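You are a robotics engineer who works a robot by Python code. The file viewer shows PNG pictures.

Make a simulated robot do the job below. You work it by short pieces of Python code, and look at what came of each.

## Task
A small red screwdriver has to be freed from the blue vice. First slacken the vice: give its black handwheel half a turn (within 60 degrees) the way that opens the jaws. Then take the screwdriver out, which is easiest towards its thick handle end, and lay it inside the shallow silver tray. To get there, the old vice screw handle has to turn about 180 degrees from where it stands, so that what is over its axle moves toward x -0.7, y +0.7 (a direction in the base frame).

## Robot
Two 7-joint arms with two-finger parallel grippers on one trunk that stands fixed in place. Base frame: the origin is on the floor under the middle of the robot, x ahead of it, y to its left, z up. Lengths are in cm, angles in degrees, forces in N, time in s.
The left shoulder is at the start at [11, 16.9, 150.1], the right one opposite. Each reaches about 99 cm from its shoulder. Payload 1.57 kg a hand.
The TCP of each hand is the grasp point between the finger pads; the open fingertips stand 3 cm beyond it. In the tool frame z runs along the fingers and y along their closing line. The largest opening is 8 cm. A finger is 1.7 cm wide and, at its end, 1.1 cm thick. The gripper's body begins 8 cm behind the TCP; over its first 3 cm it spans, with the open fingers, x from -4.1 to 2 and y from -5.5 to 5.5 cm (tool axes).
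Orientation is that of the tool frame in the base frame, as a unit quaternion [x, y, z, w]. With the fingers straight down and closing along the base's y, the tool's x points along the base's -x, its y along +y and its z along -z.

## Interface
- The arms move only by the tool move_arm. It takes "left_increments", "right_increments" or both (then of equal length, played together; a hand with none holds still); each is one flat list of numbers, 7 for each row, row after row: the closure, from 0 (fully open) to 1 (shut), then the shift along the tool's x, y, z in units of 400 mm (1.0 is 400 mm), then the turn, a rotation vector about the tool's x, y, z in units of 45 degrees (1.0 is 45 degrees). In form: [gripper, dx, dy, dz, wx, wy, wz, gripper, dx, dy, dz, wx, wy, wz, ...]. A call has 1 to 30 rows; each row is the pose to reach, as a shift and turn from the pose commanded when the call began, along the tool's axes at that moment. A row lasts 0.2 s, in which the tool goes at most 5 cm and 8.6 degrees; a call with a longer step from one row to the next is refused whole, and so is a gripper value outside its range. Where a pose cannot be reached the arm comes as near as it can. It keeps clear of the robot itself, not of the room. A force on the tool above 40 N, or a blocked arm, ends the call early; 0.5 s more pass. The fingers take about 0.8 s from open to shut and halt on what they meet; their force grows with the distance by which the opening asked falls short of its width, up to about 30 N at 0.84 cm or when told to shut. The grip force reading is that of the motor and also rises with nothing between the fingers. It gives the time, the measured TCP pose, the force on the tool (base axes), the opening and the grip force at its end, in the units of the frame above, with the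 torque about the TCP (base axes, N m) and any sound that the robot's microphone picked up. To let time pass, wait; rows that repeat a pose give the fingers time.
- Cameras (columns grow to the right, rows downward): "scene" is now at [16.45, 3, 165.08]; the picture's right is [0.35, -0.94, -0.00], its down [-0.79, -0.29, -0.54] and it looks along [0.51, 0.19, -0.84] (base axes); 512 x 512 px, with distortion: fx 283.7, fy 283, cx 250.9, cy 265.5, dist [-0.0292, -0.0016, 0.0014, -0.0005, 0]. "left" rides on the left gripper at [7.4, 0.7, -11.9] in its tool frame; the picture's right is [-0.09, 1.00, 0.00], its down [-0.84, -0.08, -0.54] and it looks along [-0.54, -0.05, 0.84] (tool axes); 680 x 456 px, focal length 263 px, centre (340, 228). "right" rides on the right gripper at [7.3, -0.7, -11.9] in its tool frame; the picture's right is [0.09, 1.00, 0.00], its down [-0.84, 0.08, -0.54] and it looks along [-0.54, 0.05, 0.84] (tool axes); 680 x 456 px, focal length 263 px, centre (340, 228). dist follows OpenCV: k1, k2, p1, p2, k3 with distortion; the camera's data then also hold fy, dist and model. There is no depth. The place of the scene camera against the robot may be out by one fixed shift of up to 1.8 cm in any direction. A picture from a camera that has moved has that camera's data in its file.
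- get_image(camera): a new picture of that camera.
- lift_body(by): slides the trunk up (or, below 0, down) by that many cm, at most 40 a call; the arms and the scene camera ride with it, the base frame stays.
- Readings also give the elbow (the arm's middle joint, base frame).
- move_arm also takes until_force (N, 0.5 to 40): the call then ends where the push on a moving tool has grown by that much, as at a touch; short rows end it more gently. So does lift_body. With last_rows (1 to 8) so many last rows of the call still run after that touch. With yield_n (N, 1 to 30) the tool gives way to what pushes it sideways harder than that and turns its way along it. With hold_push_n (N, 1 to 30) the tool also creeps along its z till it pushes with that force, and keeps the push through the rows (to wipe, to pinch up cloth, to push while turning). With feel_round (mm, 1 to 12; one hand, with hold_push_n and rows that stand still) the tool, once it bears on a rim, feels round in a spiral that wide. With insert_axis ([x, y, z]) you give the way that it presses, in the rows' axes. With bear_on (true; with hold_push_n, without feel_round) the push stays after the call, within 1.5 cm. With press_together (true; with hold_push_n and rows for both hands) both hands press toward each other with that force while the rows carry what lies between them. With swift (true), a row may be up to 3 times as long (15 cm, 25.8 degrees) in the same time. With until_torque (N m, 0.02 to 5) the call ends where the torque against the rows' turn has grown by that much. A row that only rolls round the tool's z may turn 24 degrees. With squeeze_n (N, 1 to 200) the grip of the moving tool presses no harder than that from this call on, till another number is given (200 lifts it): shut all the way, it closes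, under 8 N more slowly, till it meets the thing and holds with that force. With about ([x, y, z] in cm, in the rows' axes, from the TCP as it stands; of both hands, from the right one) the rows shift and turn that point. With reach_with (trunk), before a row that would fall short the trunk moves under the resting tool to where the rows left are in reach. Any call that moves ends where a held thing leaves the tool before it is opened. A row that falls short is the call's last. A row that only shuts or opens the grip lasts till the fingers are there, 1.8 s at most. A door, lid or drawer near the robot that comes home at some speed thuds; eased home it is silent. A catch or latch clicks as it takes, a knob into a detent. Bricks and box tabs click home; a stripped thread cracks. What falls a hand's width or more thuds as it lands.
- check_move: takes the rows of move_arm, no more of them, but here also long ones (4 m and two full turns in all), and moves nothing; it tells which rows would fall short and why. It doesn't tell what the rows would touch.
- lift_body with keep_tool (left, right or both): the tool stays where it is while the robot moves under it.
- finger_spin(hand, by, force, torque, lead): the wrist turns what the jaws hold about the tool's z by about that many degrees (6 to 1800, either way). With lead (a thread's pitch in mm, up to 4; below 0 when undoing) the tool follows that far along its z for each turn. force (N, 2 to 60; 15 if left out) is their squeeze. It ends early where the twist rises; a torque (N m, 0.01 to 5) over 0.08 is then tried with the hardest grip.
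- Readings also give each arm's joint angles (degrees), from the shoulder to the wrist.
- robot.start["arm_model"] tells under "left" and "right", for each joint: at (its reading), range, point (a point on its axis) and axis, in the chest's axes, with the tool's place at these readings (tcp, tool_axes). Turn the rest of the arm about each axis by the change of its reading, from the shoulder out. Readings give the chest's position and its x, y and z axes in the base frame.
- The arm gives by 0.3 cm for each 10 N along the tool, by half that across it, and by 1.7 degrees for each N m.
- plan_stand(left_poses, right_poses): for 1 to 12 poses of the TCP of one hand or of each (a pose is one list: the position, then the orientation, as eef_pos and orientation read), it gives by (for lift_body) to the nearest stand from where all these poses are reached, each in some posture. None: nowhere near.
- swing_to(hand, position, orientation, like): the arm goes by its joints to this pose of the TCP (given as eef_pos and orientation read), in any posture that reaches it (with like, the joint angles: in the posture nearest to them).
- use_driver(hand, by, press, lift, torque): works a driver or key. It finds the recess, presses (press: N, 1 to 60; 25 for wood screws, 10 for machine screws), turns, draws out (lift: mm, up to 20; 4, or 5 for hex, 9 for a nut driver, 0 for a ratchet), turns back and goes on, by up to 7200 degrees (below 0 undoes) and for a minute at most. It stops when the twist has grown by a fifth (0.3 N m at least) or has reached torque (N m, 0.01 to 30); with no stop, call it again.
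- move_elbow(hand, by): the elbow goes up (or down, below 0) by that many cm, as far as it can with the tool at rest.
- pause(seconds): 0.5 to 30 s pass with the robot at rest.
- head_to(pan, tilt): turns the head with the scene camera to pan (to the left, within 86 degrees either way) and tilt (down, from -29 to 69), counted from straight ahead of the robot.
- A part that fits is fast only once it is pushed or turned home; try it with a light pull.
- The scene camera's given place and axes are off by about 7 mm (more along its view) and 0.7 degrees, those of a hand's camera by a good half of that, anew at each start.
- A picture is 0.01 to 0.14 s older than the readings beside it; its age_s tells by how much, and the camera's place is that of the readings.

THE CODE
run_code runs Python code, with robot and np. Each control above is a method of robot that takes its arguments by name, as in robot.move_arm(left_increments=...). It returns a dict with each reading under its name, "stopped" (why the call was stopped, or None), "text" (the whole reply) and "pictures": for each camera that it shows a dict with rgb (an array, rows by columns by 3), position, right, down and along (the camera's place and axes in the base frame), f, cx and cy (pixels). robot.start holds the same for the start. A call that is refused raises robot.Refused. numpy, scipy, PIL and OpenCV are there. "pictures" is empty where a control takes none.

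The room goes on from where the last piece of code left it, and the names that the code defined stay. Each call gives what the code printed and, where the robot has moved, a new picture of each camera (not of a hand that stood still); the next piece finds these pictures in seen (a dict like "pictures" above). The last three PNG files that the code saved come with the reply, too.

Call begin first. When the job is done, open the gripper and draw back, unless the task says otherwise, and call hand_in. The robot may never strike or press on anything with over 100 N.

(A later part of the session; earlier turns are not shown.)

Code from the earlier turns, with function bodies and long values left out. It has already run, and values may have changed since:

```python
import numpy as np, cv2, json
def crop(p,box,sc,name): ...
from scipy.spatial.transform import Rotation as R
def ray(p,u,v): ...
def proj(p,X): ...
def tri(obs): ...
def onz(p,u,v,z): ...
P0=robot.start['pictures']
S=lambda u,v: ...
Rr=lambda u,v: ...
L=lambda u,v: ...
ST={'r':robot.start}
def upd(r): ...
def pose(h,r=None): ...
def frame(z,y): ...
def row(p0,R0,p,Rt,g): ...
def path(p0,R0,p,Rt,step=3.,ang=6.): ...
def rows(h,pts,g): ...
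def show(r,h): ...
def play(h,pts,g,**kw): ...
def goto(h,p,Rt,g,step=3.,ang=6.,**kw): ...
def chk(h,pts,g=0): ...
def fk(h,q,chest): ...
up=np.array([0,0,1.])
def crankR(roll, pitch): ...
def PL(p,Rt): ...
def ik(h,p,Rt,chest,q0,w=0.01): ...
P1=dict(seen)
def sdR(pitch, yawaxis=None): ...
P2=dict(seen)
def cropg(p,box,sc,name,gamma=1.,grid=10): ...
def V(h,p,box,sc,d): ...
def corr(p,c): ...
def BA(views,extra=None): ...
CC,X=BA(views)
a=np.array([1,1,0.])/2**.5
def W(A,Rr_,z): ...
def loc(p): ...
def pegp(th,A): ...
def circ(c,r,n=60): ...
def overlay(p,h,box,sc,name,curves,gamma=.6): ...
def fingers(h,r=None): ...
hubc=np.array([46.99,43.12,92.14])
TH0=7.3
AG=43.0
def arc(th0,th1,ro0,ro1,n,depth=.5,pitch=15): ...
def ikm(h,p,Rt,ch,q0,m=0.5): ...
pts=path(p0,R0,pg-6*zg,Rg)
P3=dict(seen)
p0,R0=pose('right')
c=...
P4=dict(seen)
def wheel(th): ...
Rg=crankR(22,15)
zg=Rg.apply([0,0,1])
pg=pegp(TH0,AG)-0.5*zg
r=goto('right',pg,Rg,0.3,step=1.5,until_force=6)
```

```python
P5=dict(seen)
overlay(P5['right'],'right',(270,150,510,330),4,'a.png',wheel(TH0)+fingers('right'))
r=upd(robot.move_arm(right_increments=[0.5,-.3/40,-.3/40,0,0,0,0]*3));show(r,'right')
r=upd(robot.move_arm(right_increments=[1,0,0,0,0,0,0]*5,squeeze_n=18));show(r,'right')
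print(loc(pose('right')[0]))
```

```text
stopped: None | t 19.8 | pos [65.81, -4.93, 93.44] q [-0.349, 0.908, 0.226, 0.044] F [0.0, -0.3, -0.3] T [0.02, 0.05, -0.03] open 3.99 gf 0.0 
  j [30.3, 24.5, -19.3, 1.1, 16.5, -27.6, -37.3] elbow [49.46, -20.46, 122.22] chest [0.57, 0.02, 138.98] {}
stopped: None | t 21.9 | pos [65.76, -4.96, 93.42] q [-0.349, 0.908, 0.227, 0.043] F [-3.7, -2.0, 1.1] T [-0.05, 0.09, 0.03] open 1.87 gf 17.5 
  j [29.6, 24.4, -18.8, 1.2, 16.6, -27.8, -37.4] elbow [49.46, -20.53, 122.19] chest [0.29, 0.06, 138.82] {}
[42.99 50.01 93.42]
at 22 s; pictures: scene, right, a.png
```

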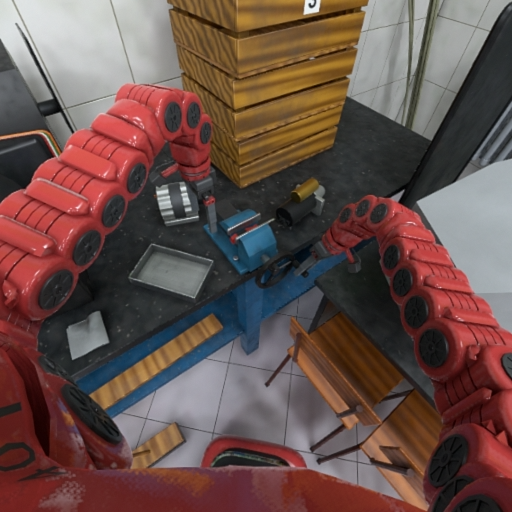

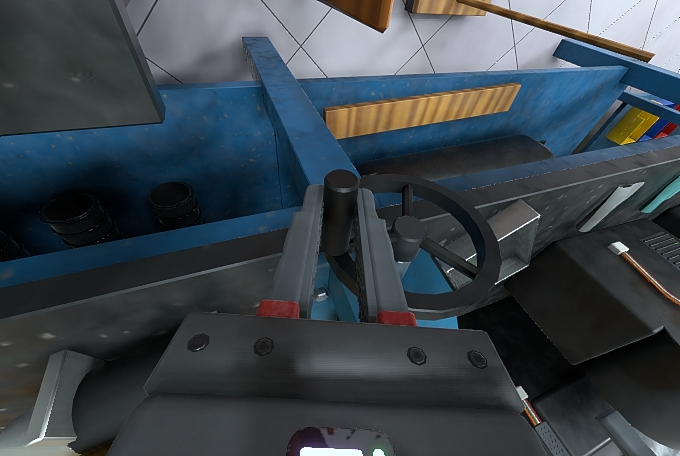

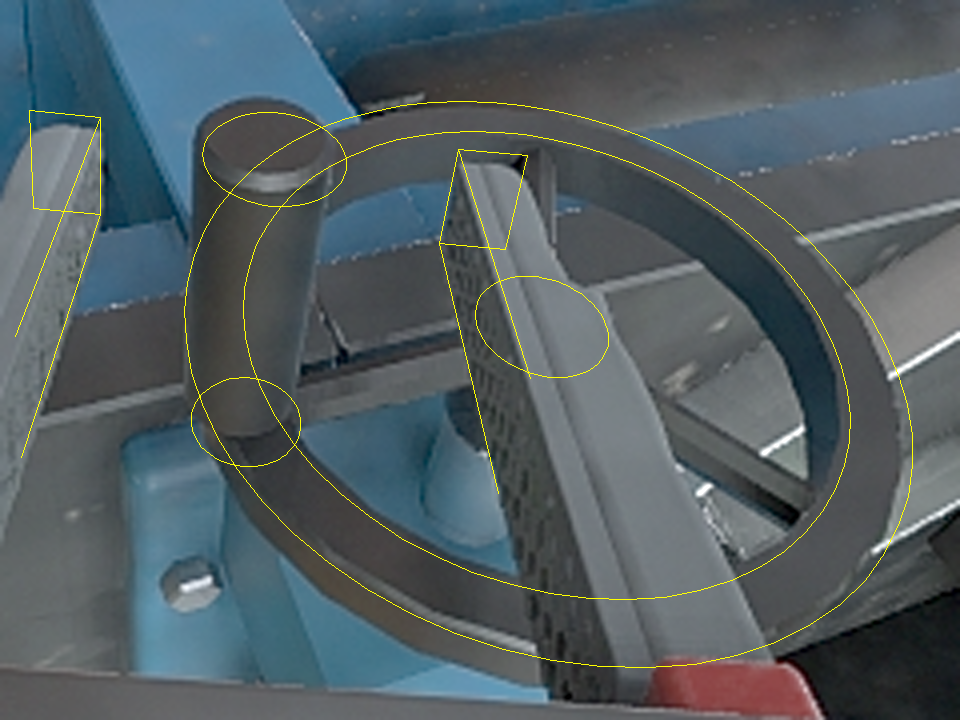

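```python
P6=dict(seen)
cropg(P6['right'],(290,150,510,330),5,'a.png',.6)
hubc=np.array([46.99,43.2,92.1]);AX=W(*hubc)
def turnpts(dth,droll,n,pc=None):
    # peg carried dth about the axle (top toward -rt); the hand rolls droll the same way about the peg
    p0,R0=pose('right');pc=p0+.5*R0.apply([0,0,1]) if pc is None else pc;out=[]
    for i in range(1,n+1):
        Q=R.from_rotvec(-a*np.radians(dth*i/n));Qr=R.from_rotvec(-a*np.radians(droll*i/n))
        out.append((AX+Q.apply(pc-AX)+Qr.apply(p0-pc),Qr*R0))
    return out
pts=turnpts(30,30,8);print([loc(p) for p,_ in pts[::2]], R.from_rotvec(-a*.1).apply(up)-up)
c=chk('right',pts,1)
if 'every row' in c['text']: r=play('right',pts+[pts[-1]]*2,1,until_force=22)
```

```text
[array([42.99, 49.91, 93.86]), array([42.99, 49.62, 94.72]), array([42.99, 49.22, 95.54]), array([42.99, 48.72, 96.29])] [-0.07  0.07 -0.  ]
every row is in reach
stopped: None | t 27.1 | pos [64.59, -3.78, 96.58] q [-0.387, 0.911, -0.009, 0.144] F [-2.5, -3.0, -0.6] T [-0.06, 0.19, -0.04] open 1.85 gf 18.2 
  j [-37.8, 11.4, 27.0, 20.6, 46.9, -34.3, -16.6] elbow [40.95, -15.81, 115.84] chest [0.5, -0.07, 138.66] {}
at 27 s; pictures: scene, right, a.png
```

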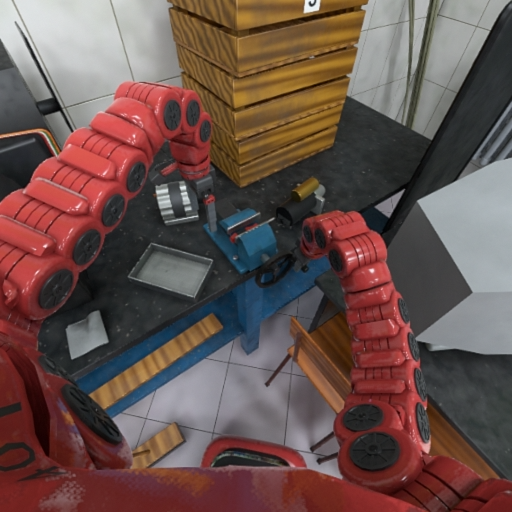

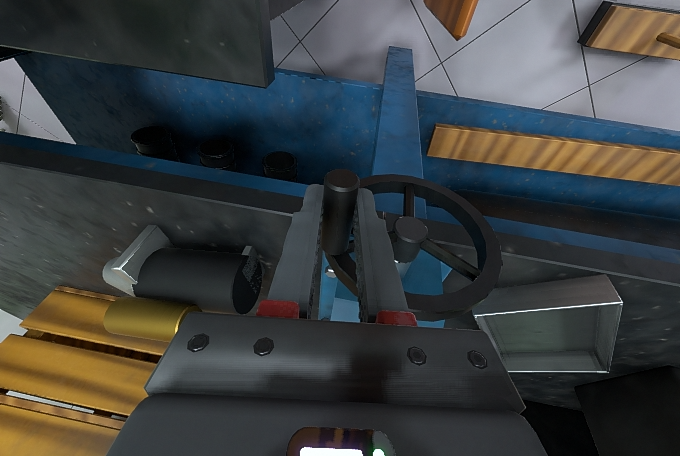

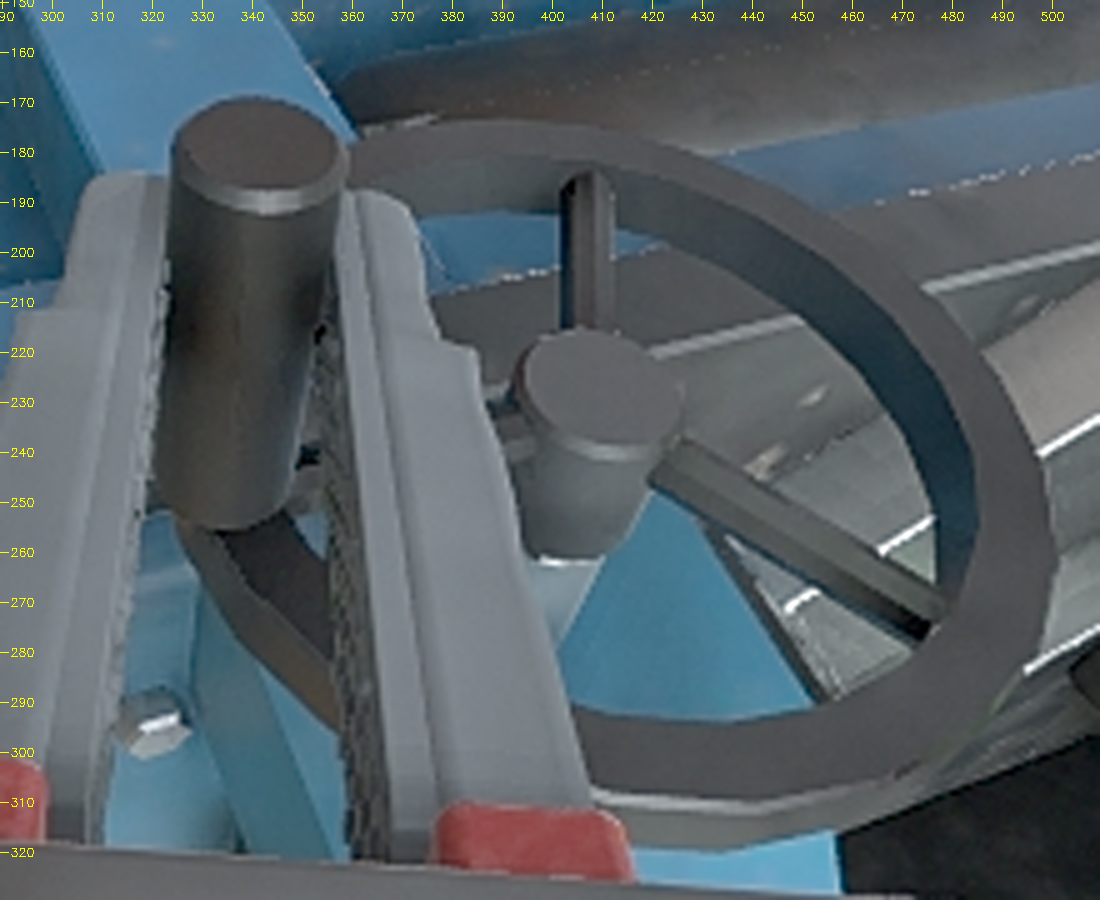

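```python
P7=dict(seen)
pts=turnpts(30,0,6)
c=chk('right',pts,1)
if 'every row' in c['text']: r=play('right',pts+[pts[-1]]*2,1,until_force=20)
def ang():
    p0,R0=pose('right');v=loc(p0+.5*R0.apply([0,0,1]))-hubc;print('peg angle',np.degrees(np.arctan2(v[2],v[1])).round(1),'radius',np.hypot(v[1],v[2]).round(2),'F loc',loc(np.array(ST['r']['right_ft_force'])),'T loc',loc(np.array(ST['r']['right_torque'])))
ang()
```

```text
every row is in reach
stopped: None | t 29.1 | pos [62.99, -2.25, 99.16] q [-0.387, 0.909, -0.019, 0.153] F [8.4, -10.2, 9.5] T [-0.28, -0.24, 0.15] open 1.99 gf 19.5 
  j [-37.4, 10.9, 27.7, 23.0, 49.1, -35.8, -9.9] elbow [40.45, -15.69, 117.06] chest [0.46, -0.2, 139.22] {}
peg angle 65.5 radius 7.24 F loc [-1.27 13.15  9.5 ] T loc [-0.37 -0.03  0.15]
at 29 s; pictures: scene, right
```

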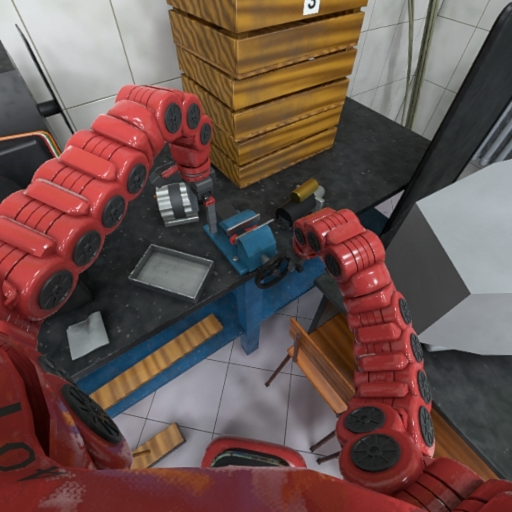

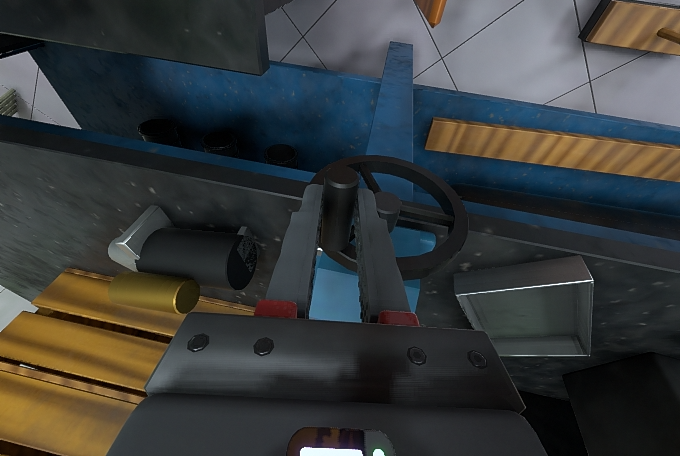

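```python
r=upd(robot.move_arm(right_increments=[.5,0,0,0,0,0,0]*4));show(r,'right');ang()
p=robot.get_image(camera='right')['pictures']['right'];P8={'right':p}
overlay(p,'right',(270,130,490,310),5,'a.png',wheel(65.5))
```

```text
stopped: None | t 31.1 | pos [62.97, -2.17, 99.21] q [-0.386, 0.91, -0.02, 0.153] F [-0.1, -0.6, 0.2] T [-0.03, 0.03, -0.03] open 3.97 gf 0.1 
  j [-37.4, 10.9, 27.8, 23.0, 49.2, -35.7, -10.0] elbow [40.48, -15.64, 116.98] chest [0.42, 0.13, 139.08] {}
peg angle 66.1 radius 7.25 F loc [-0.49  0.35  0.2 ] T loc [-0.   -0.04 -0.03]
at 31 s; pictures: scene, right, a.png
```

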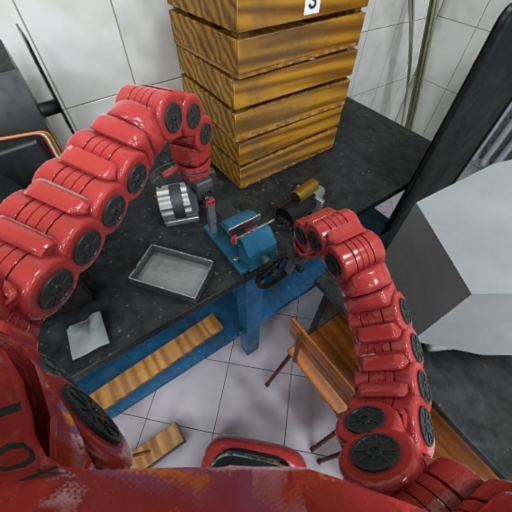

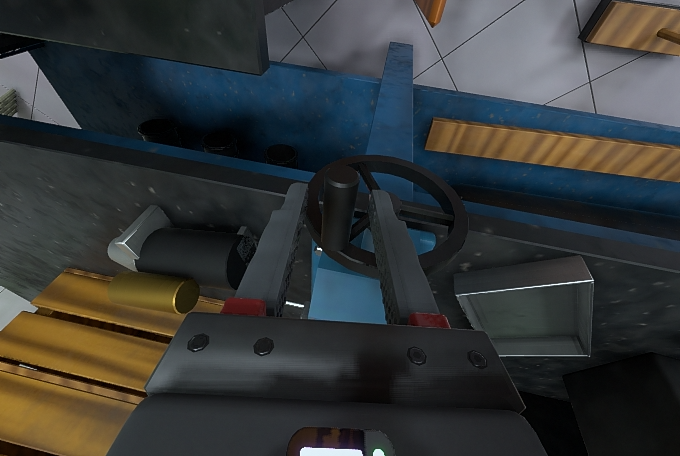

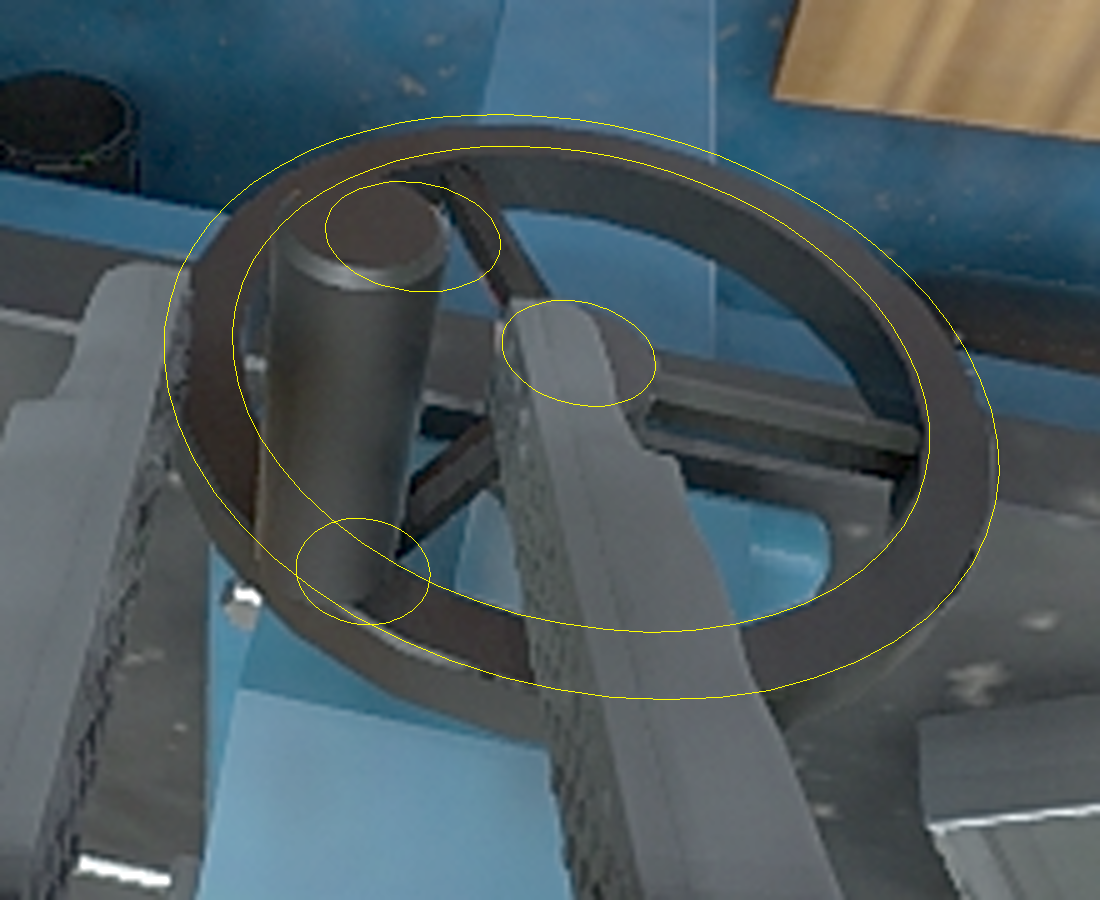

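```python
def onA(p,h,u,v,A):
    o,d=ray(corr(p,CC[h]),u,v);return loc(o+d*(A-o@a)/(d@a))
def pegang(p,u,v,A=40.7):
    x=onA(p,'right',u,v,A);d=x-hubc;print('peg',x,'angle',np.degrees(np.arctan2(d[2],d[1])).round(1),'r',np.hypot(d[1],d[2]).round(2));return np.degrees(np.arctan2(d[2],d[1]))
for A_ in(40.5,40.7):
  pegang(P2['right'],316.7,118.5,A_);pegang(P6['right'],341.3,180,A_);th=pegang(P8['right'],341.5,176.1,A_)
print('hub',onA(P6['right'],'right',409.5,227.5,46.9),onA(P2['right'],'right',375.5,172.9,46.9))
RC=6.6
p0,R0=pose('right')
Rg=crankR(28,15);pg=pegp(th,AG)-.3*Rg.apply([0,0,1])
pts=path(p0,R0,pg,Rg,ang=5)
c=chk('right',pts+arc(th,th+45,28,-17,9,depth=.3))
if 'every row' in c['text']: r=play('right',pts+[pts[-1]],.45,until_force=8)
print(pg)
```

```text
peg [40.5  49.63 93.55] angle 12.7 r 6.59
peg [40.5  49.8  92.93] angle 7.2 r 6.65
peg [40.5  46.38 98.49] angle 63.6 r 7.13
peg [40.7  49.56 93.15] angle 9.4 r 6.44
peg [40.7  49.69 92.7 ] angle 5.3 r 6.51
peg [40.7  46.4  98.23] angle 62.4 r 6.91
hub [46.9  43.22 92.18] [46.9  43.16 92.27]
every row is in reach
stopped: None | t 33.5 | pos [62.93, -2.13, 97.72] q [-0.34, 0.899, 0.276, 0.018] F [0.1, -0.4, -0.2] T [0.0, 0.02, -0.01] open 4.38 gf 0.1 
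  j [-29.7, 19.8, 21.7, 8.9, 53.0, -37.1, -37.1] elbow [47.16, -16.18, 120.08] chest [0.42, 0.12, 139.12] {}
[63.16 -2.46 98.2 ]
at 34 s; pictures: scene, right
```

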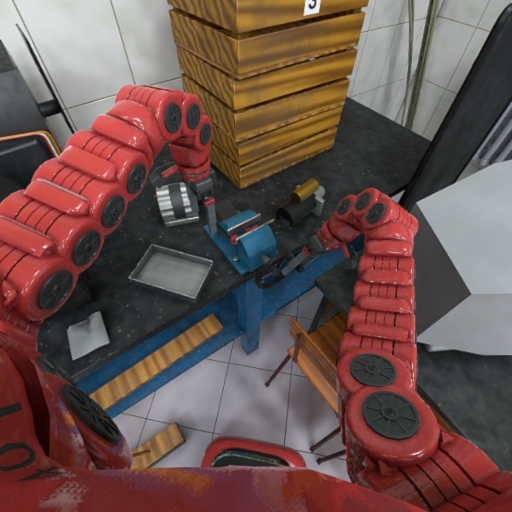

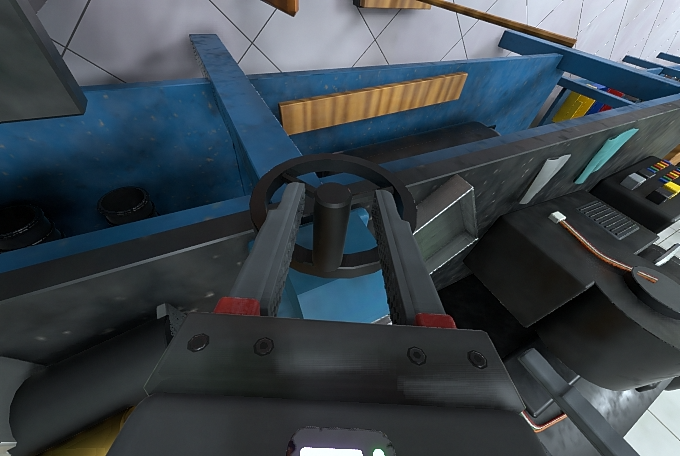

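```python
r=upd(robot.move_arm(right_increments=[0.5,0,-.4/40,-.3/40,0,0,0]*3));show(r,'right')
r=upd(robot.move_arm(right_increments=[1,0,0,0,0,0,0]*5,squeeze_n=18));show(r,'right');ang()
pts=turnpts(45,45,10)
c=chk('right',pts,1)
if 'every row' in c['text'] and np.linalg.norm(r['right_ft_force'])<10: r=play('right',pts+[pts[-1]]*2,1,until_force=20);ang()
```

```text
stopped: None | t 34.2 | pos [63.2, -2.6, 97.74] q [-0.34, 0.899, 0.276, 0.017] F [-0.1, 0.0, 0.2] T [0.0, 0.01, -0.01] open 3.99 gf 0.1 
  j [-28.9, 20.2, 21.3, 8.6, 51.7, -37.1, -38.2] elbow [47.07, -16.35, 120.44] chest [0.45, 0.1, 139.12] {}
stopped: None | t 36.2 | pos [63.23, -2.63, 97.77] q [-0.339, 0.899, 0.277, 0.016] F [1.9, -0.6, 1.6] T [0.01, 0.0, 0.01] open 1.99 gf 17.4 
  j [-28.8, 20.3, 21.3, 8.5, 51.5, -37.1, -38.2] elbow [47.29, -16.67, 120.61] chest [0.46, 0.11, 139.12] {}
peg angle 59.2 radius 6.11 F loc [0.92 1.77 1.6 ] T loc [0.01 0.01 0.01]
every row is in reach
stopped: None | t 38.9 | pos [59.77, 0.92, 98.57] q [-0.392, 0.901, -0.081, 0.167] F [3.8, -1.7, 5.2] T [-0.15, -0.02, 0.03] open 1.99 gf 17.7 
  j [-45.2, 8.7, 31.1, 25.4, 48.4, -36.1, 1.8] elbow [38.59, -13.49, 116.71] chest [0.37, 0.05, 138.96] {}
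peg angle 103.6 radius 6.18 F loc [1.48 3.89 5.2 ] T loc [-0.12 -0.09  0.03]
at 39 s; pictures: scene, right
```

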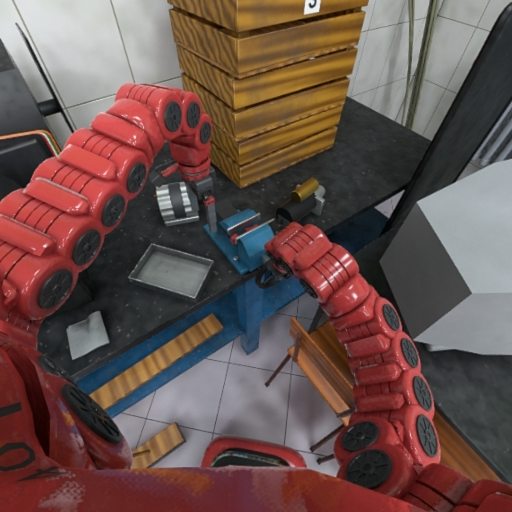

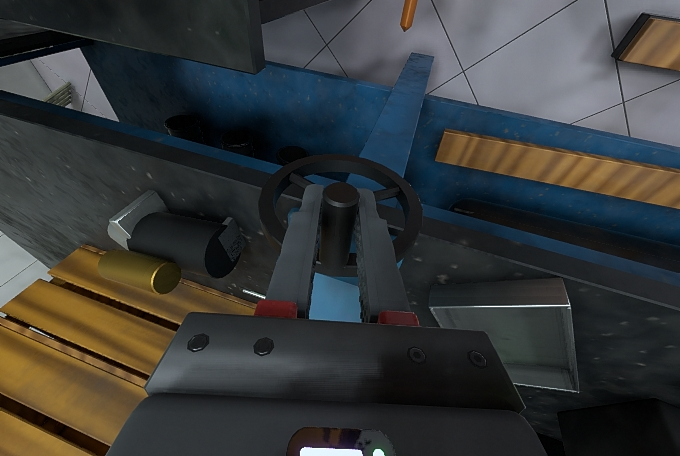

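```python
th=pegang(seen['right'],340.5,193)
r=upd(robot.move_arm(right_increments=[.45,0,0,0,0,0,0]*4));show(r,'right')
p0,R0=pose('right')
pts=turnpts(0,-42,9,pc=p0+.1*R0.apply([0,0,1]))
c=chk('right',pts,.45)
if 'every row' in c['text']: r=play('right',pts+[pts[-1]],.45,until_force=8)
```

```text
peg [40.7  41.56 98.97] angle 103.4 r 7.06
stopped: None | t 40.8 | pos [59.82, 0.9, 98.54] q [-0.392, 0.901, -0.081, 0.165] F [-0.7, 1.8, -0.4] T [0.0, 0.0, 0.04] open 4.38 gf 0.1 
  j [-45.3, 8.7, 31.1, 25.3, 48.5, -36.2, 1.7] elbow [38.59, -13.49, 116.71] chest [0.39, 0.06, 138.94] {}
every row is in reach
stopped: None | t 45.7 | pos [59.62, 1.1, 98.33] q [-0.344, 0.903, 0.256, 0.027] F [-0.5, -0.5, 0.1] T [-0.03, -0.07, -0.05] open 4.38 gf 0.1 
  j [-30.5, 15.1, 22.6, 15.1, 64.6, -37.3, -21.3] elbow [44.06, -16.64, 117.97] chest [0.43, 0.09, 140.27] {}
at 46 s; pictures: scene, right
```

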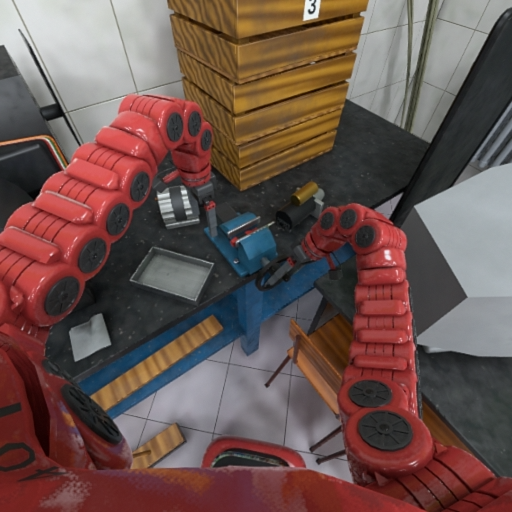

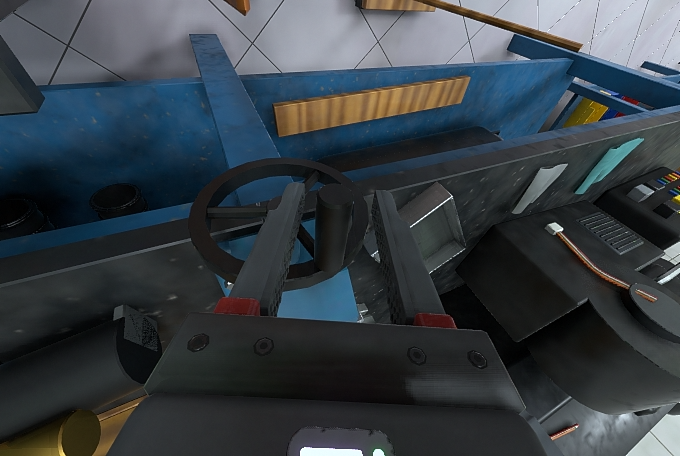

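```python
show(ST['r'],'left')
r=upd(robot.move_arm(right_increments=[0.5,0,-.28/40,-.3/40,0,0,0]*3));show(r,'right')
r=upd(robot.move_arm(right_increments=[1,0,0,0,0,0,0]*5,squeeze_n=18));show(r,'right');ang()
pts=turnpts(42,42,10)
c=chk('right',pts,1)
if 'every row' in c['text'] and np.linalg.norm(r['right_ft_force'])<10: r=play('right',pts+[pts[-1]]*2,1,until_force=20);ang()
```

```text
stopped: None | t 45.7 | pos [64.81, 23.1, 111.42] q [0.379, 0.925, 0.001, 0.0] F [-0.5, 0.6, 1.4] T [0.0, -0.08, -0.01] open 8.02 gf 0.1 
  j [61.3, 33.0, -36.0, 2.6, 8.6, -34.2, -32.0] elbow [44.96, 27.09, 137.53] chest [0.43, 0.09, 140.27] {}
stopped: None | t 46.4 | pos [59.98, 0.74, 98.63] q [-0.343, 0.903, 0.256, 0.026] F [0.0, 0.5, 0.0] T [0.01, 0.0, 0.01] open 3.96 gf 0.0 
  j [-30.3, 15.5, 22.7, 14.9, 64.3, -37.6, -21.6] elbow [44.18, -17.04, 118.31] chest [0.4, -0.02, 139.95] {}
stopped: None | t 48.3 | pos [59.87, 0.74, 98.64] q [-0.344, 0.904, 0.254, 0.027] F [-1.9, -1.6, -1.0] T [0.0, 0.07, -0.1] open 1.97 gf 17.8 
  j [-30.3, 15.3, 22.7, 15.1, 64.4, -37.6, -21.2] elbow [44.08, -17.1, 118.03] chest [0.42, -0.05, 139.95] {}
peg angle 104.7 radius 6.31 F loc [-2.47 -0.21 -1.  ] T loc [ 0.05 -0.05 -0.1 ]
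every row is in reach
stopped: None | t 53.6 | pos [56.98, 3.48, 96.0] q [-0.392, 0.901, -0.08, 0.169] F [-0.7, 1.9, 8.2] T [-0.1, 0.04, 0.0] open 1.98 gf 18.0 
  j [-50.2, 6.6, 29.8, 25.4, 44.2, -34.7, 7.4] elbow [36.32, -12.23, 115.97] chest [0.36, 0.19, 140.67] {}
peg angle 146.7 radius 6.26 F loc [ 0.85 -1.84  8.2 ] T loc [-0.04 -0.1   0.  ]
at 54 s; pictures: scene, right
```

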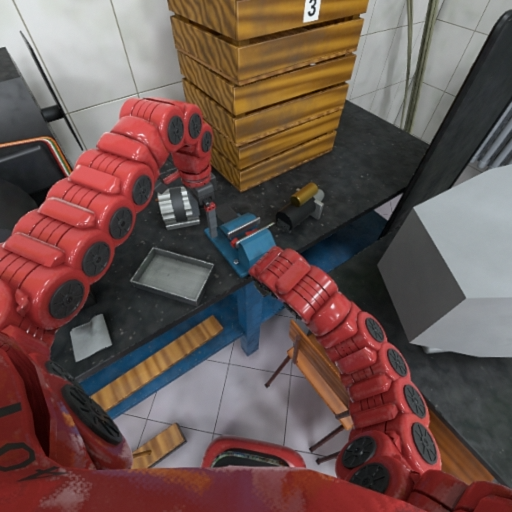

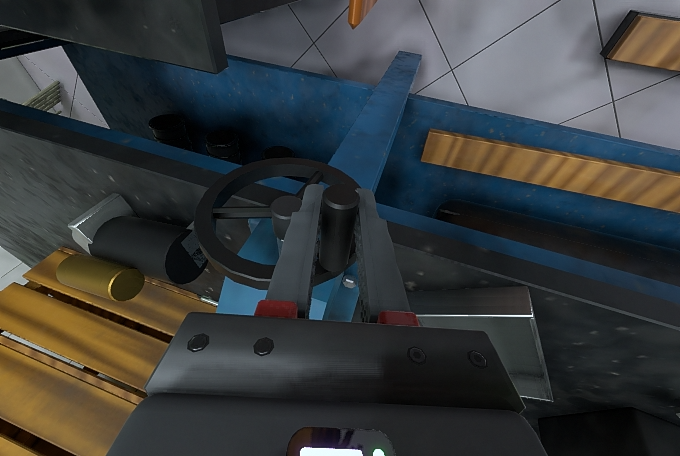

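```python
th=pegang(seen['right'],340.5,195)
r=upd(robot.move_arm(right_increments=[.45,0,0,0,0,0,0]*4));show(r,'right')
p0,R0=pose('right')
pts=turnpts(0,-38,8,pc=p0+.0*R0.apply([0,0,1]))
c=chk('right',pts,.45)
if 'every row' in c['text']: r=play('right',pts+[pts[-1]],.45,until_force=8)
```

```text
peg [40.7  37.86 96.39] angle 141.2 r 6.85
stopped: None | t 55.1 | pos [57.01, 3.44, 95.99] q [-0.393, 0.901, -0.079, 0.168] F [0.9, -0.7, -0.5] T [0.0, -0.01, -0.01] open 4.34 gf 0.1 
  j [-49.6, 6.8, 29.9, 25.6, 44.6, -35.0, 7.4] elbow [37.04, -12.19, 115.88] chest [0.41, 0.11, 140.21] {}
every row is in reach
stopped: None | t 57.2 | pos [56.88, 3.58, 96.05] q [-0.351, 0.908, 0.224, 0.044] F [-0.7, -0.2, 1.2] T [0.0, 0.0, -0.01] open 4.34 gf 0.0 
  j [-30.8, 12.1, 21.5, 18.8, 64.5, -35.9, -12.4] elbow [41.48, -15.99, 115.27] chest [0.46, 0.09, 140.21] {}
at 57 s; pictures: scene, right
```

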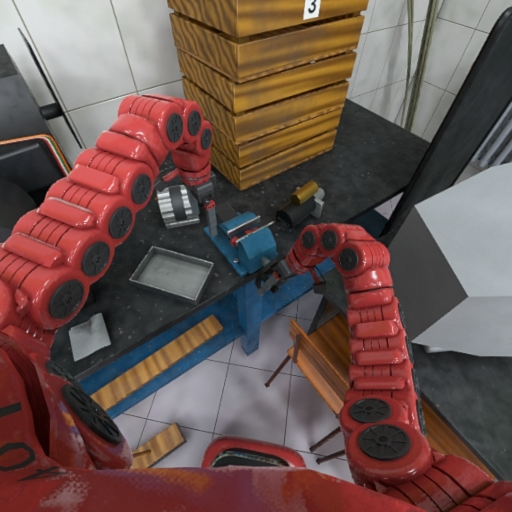

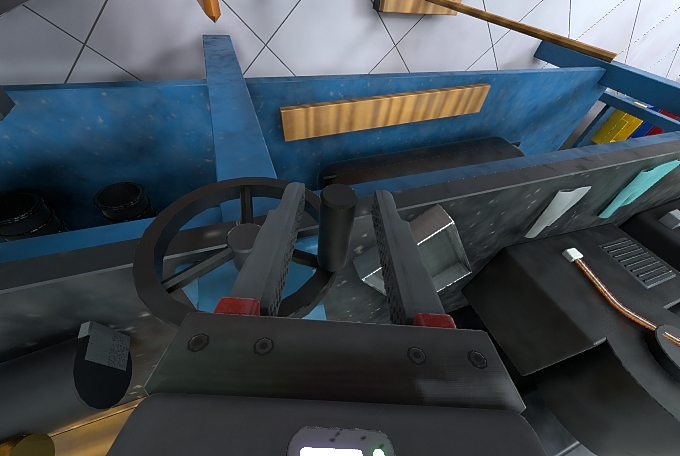

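```python
th=pegang(seen['right'],339,195,40.9)
r=upd(robot.move_arm(right_increments=[0.5,0,-.1/40,-.2/40,0,0,0]*3));show(r,'right')
r=upd(robot.move_arm(right_increments=[1,0,0,0,0,0,0]*5,squeeze_n=18));show(r,'right');ang()
pts=turnpts(43,43,10)
c=chk('right',pts,1)
if 'every row' in c['text'] and np.linalg.norm(r['right_ft_force'])<10:
    r=play('right',pts+[pts[-1]]*2,1,until_force=20);ang()
    r=upd(robot.move_arm(right_increments=[.4,0,0,0,0,0,0]*4));show(r,'right')
```

```text
peg [40.9  37.93 96.19] angle 142.2 r 6.67
stopped: None | t 58.0 | pos [57.01, 3.42, 96.05] q [-0.351, 0.908, 0.223, 0.044] F [0.0, -0.6, 0.9] T [0.02, 0.01, -0.01] open 3.98 gf 0.1 
  j [-30.6, 12.1, 21.5, 18.8, 64.7, -36.1, -12.5] elbow [41.62, -16.67, 115.25] chest [0.43, 0.09, 140.21] {}
stopped: None | t 59.9 | pos [57.1, 3.4, 96.0] q [-0.35, 0.909, 0.221, 0.042] F [3.4, -0.5, -1.0] T [0.14, -0.07, 0.13] open 1.91 gf 17.5 
  j [-30.7, 12.2, 21.5, 18.8, 64.5, -36.1, -12.3] elbow [41.99, -16.22, 115.33] chest [0.61, 0.13, 140.18] {}
peg angle 147.5 radius 6.42 F loc [ 2.05  2.76 -1.  ] T loc [0.05 0.15 0.13]
every row is in reach
stopped: None | t 62.7 | pos [56.17, 4.46, 91.84] q [-0.395, 0.892, -0.117, 0.186] F [-5.2, 0.5, 3.7] T [0.02, -0.19, -0.1] open 1.91 gf 17.3 
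  j [-58.4, 4.7, 29.5, 24.1, 36.1, -32.7, 10.8] elbow [34.97, -10.62, 113.03] chest [0.27, 0.17, 140.16] {}
peg angle -173.7 radius 6.5 F loc [-3.32 -4.03  3.7 ] T loc [-0.12  0.15 -0.1 ]
stopped: None | t 65.0 | pos [56.15, 4.46, 91.89] q [-0.395, 0.892, -0.119, 0.186] F [0.0, -0.1, -0.4] T [-0.02, 0.03, -0.02] open 4.8 gf 0.1 
  j [-58.3, 4.7, 29.5, 24.2, 36.0, -32.9, 10.9] elbow [34.96, -10.56, 113.38] chest [0.38, 0.12, 140.24] {}
at 65 s; pictures: scene, right
```

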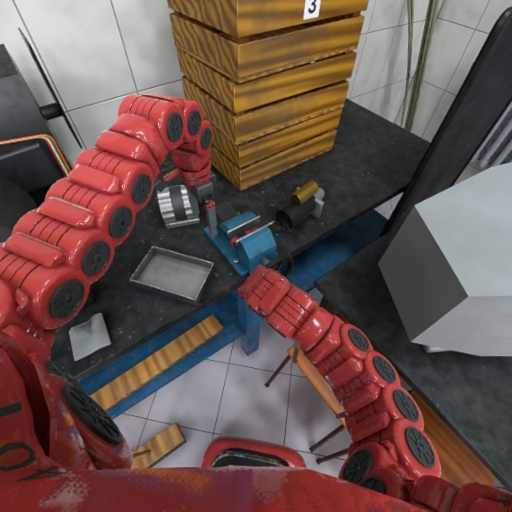

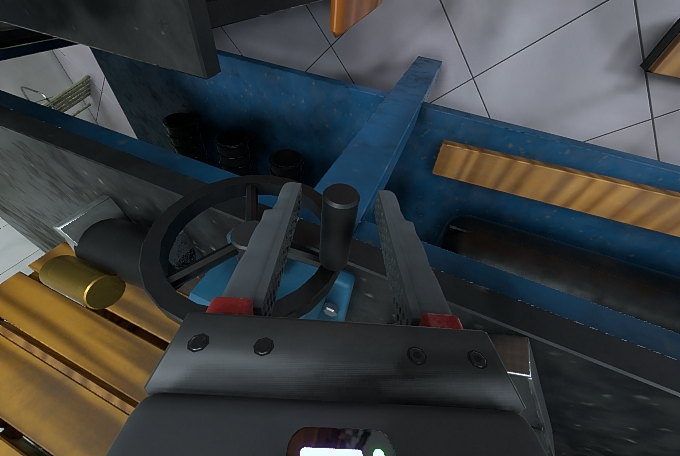

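```python
th=pegang(seen['right'],340.5,194.5,40.9)
p0,R0=pose('right')
p1=p0-5*R0.apply([0,0,1])+up*1.0;R1=crankR(-10,15)
p2=W(43,43,105);R2=crankR(5,12)
pts=path(p0,R0,p1,R1,step=2)+path(p1,R1,p2,R2)
c=chk('right',pts,.4)
if 'every row' in c['text']: r=play('right',pts+[pts[-1]],.4,until_force=10)
```

```text
peg [40.9  36.61 91.9 ] angle -178.3 r 6.6
every row is in reach
stopped: None | t 72.7 | pos [61.03, -0.27, 104.51] q [-0.377, 0.919, 0.08, 0.079] F [-0.1, -0.8, 0.8] T [0.01, 0.03, 0.0] open 4.8 gf 0.1 
  j [-36.2, 14.7, 27.4, 20.8, 59.0, -39.8, -10.5] elbow [43.14, -15.24, 122.13] chest [0.36, 0.02, 140.2] {}
at 73 s; pictures: scene, right
```

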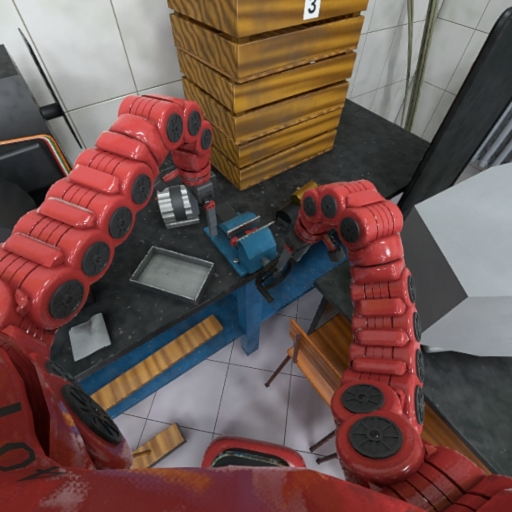

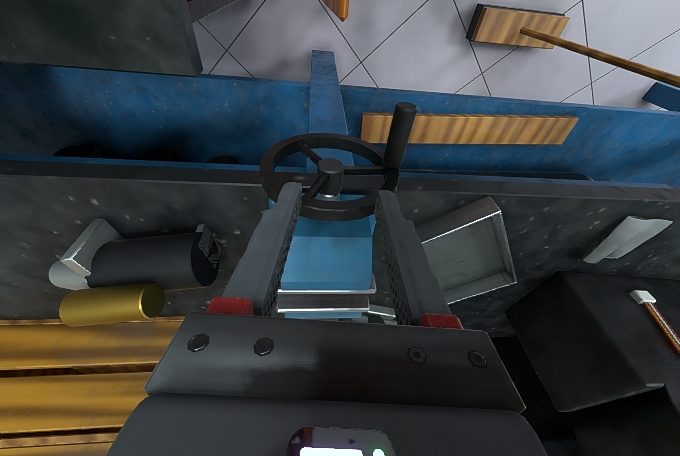

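```python
P9=dict(seen)
pegang(P9['right'],406,106.5,40.9)
p=robot.get_image(camera='left')['pictures']['left'];P9['left']=p
cropg(p,(290,170,400,320),7,'a.png',.7)
cropg(P3['left'],(290,170,400,320),7,'b.png',.7)
cropg(P9['right'],(250,90,430,320),4,'c.png',.6)
print(p['position'],P3['left']['position'])
```

```text
peg [40.9  37.07 92.55] angle 175.8 r 6.15
[ 60.11  28.67 123.41] [ 60.08  28.61 123.26]
at 73 s; pictures: a.png, b.png, c.png
```

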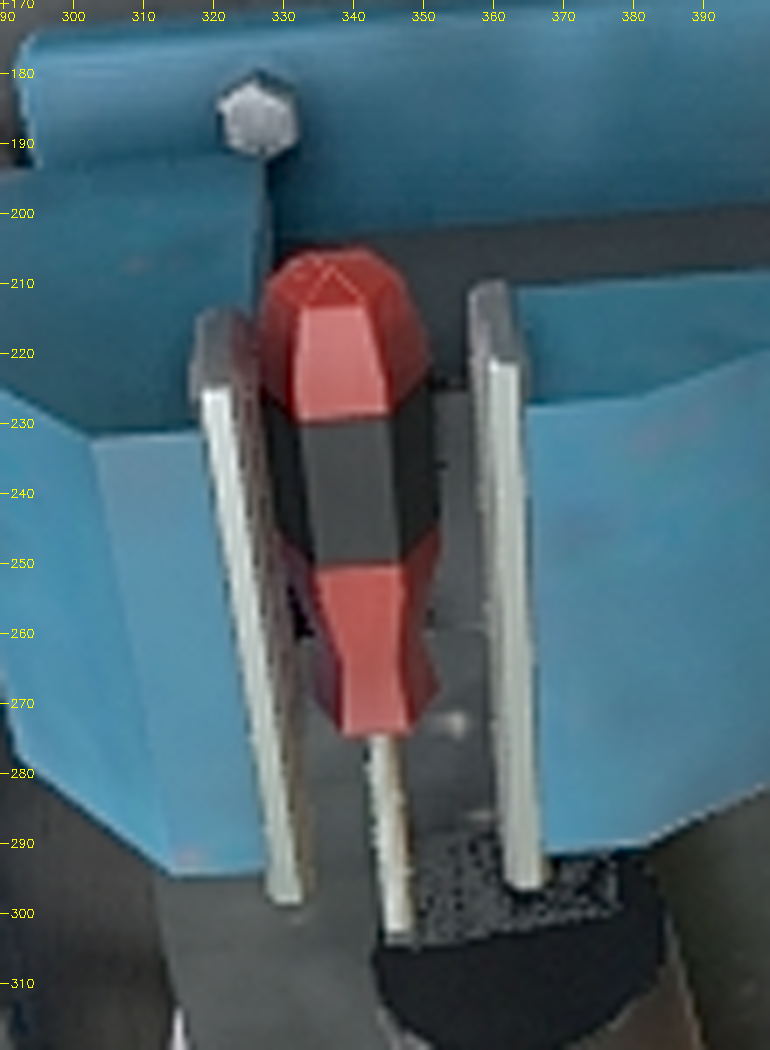

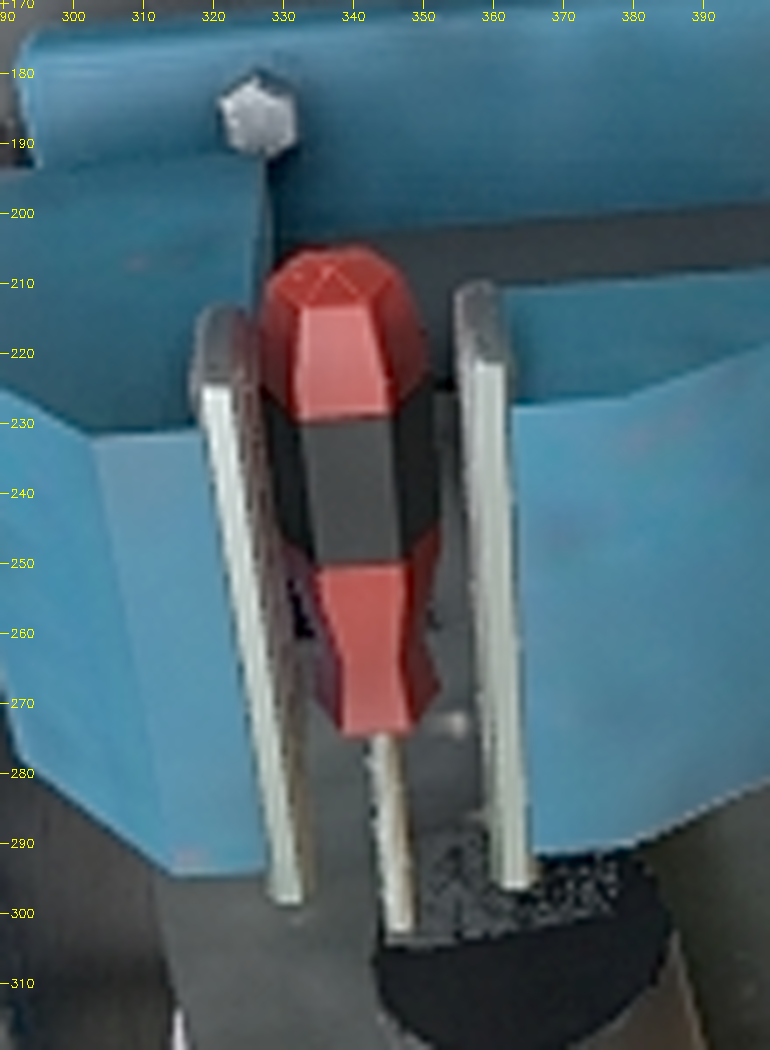

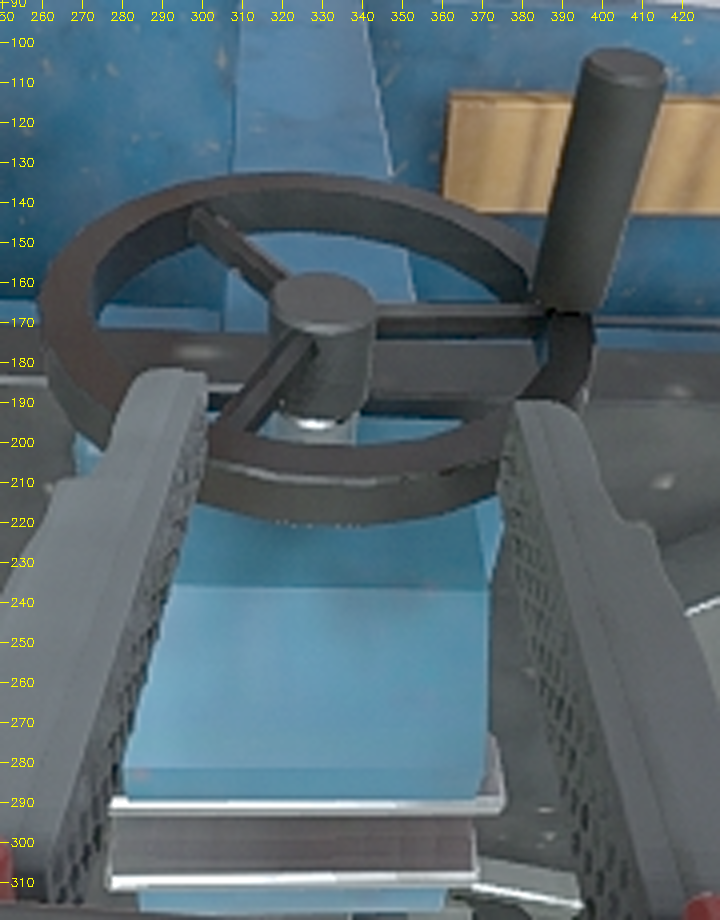

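```python
cropg(P0['left'],(260,25,435,160),6,'a.png',.8)
cropg(P1['left'],(245,25,450,175),5,'b.png',.8)
cropg(P9['right'],(410,185,530,315),7,'c.png',.6)
for cz in(140,137,134,131,128):
    ch=np.array([.46,.05,cz]);print(cz);q=np.array([20,28,-20,-2,5,-28,-35.])
    for nm,p,Rt in[('pre',W(61.2,50.4,105),sdR(0)),('grasp',W(61.2,50.4,98.5),sdR(0)),('mid',W(63,35,104),R.from_euler('z',-20,degrees=True)*sdR(0)),('over',[60,28.4,100],R.from_euler('z',-53,degrees=True)*sdR(0)),('tray',[60,28.4,91.9],R.from_euler('z',-53,degrees=True)*sdR(0))]:
        q,e=ikm('left',np.array(p),Rt,ch,q);print('  ',nm,q.round(0),round(e,2))
```

```text
140
   pre [  0.  26.  -4.   9.  -2. -34. -38.] 4.86
   grasp [  0.  23.  -4.   9.  -3. -31. -38.] 5.75
   mid [ 14.  30.  -6.  -1.  -0. -28. -66.] 0.0
   over [  33.   31.  -14.   -9.    2.  -19. -105.] 0.0
   tray [  30.   26.  -11.   -6.   -5.  -18. -103.] 0.0
137
   pre [  0.  27.  -4.   9.  -1. -35. -38.] 4.62
   grasp [  0.  24.  -4.   9.  -2. -32. -38.] 5.27
   mid [ 14.  31.  -6.  -2.   1. -29. -67.] 0.0
   over [  30.   33.  -12.  -10.    4.  -19. -108.] 0.0
   tray [  29.   28.  -10.   -8.   -2.  -18. -105.] 0.0
134
   pre [  0.  28.  -4.   9.  -1. -36. -38.] 4.51
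   grasp [  0.  26.  -4.   9.  -2. -34. -38.] 4.9
   mid [ 13.  33.  -6.  -2.   2. -29. -67.] 0.0
   over [  28.   34.  -10.  -11.    5.  -19. -110.] 0.0
   tray [  27.   30.   -9.   -9.    0.  -18. -107.] 0.0
131
   pre [  0.  29.  -4.   9.  -1. -37. -37.] 4.5
   grasp [  0.  27.  -4.   9.  -2. -35. -38.] 4.66
   mid [ 13.  34.  -5.  -3.   2. -30. -67.] 0.0
   over [  27.   36.   -9.  -12.    6.  -20. -111.] 0.0
   tray [  27.   32.   -9.  -10.    2.  -18. -109.] 0.0
128
   pre [  0.  30.  -4.   9.  -0. -38. -37.] 4.6
   grasp [  0.  28.  -4.   9.  -1. -36. -38.] 4.52
   mid [ 12.  35.  -4.  -2.   2. -32. -68.] 0.0
   over [ -12.   36.   21.   -6.  -13.  -26. -124.] 0.0
   tray [ -11.   32.   21.   -6.   -4.  -23. -127.] 0.0
at 73 s; pictures: a.png, b.png, c.png
```

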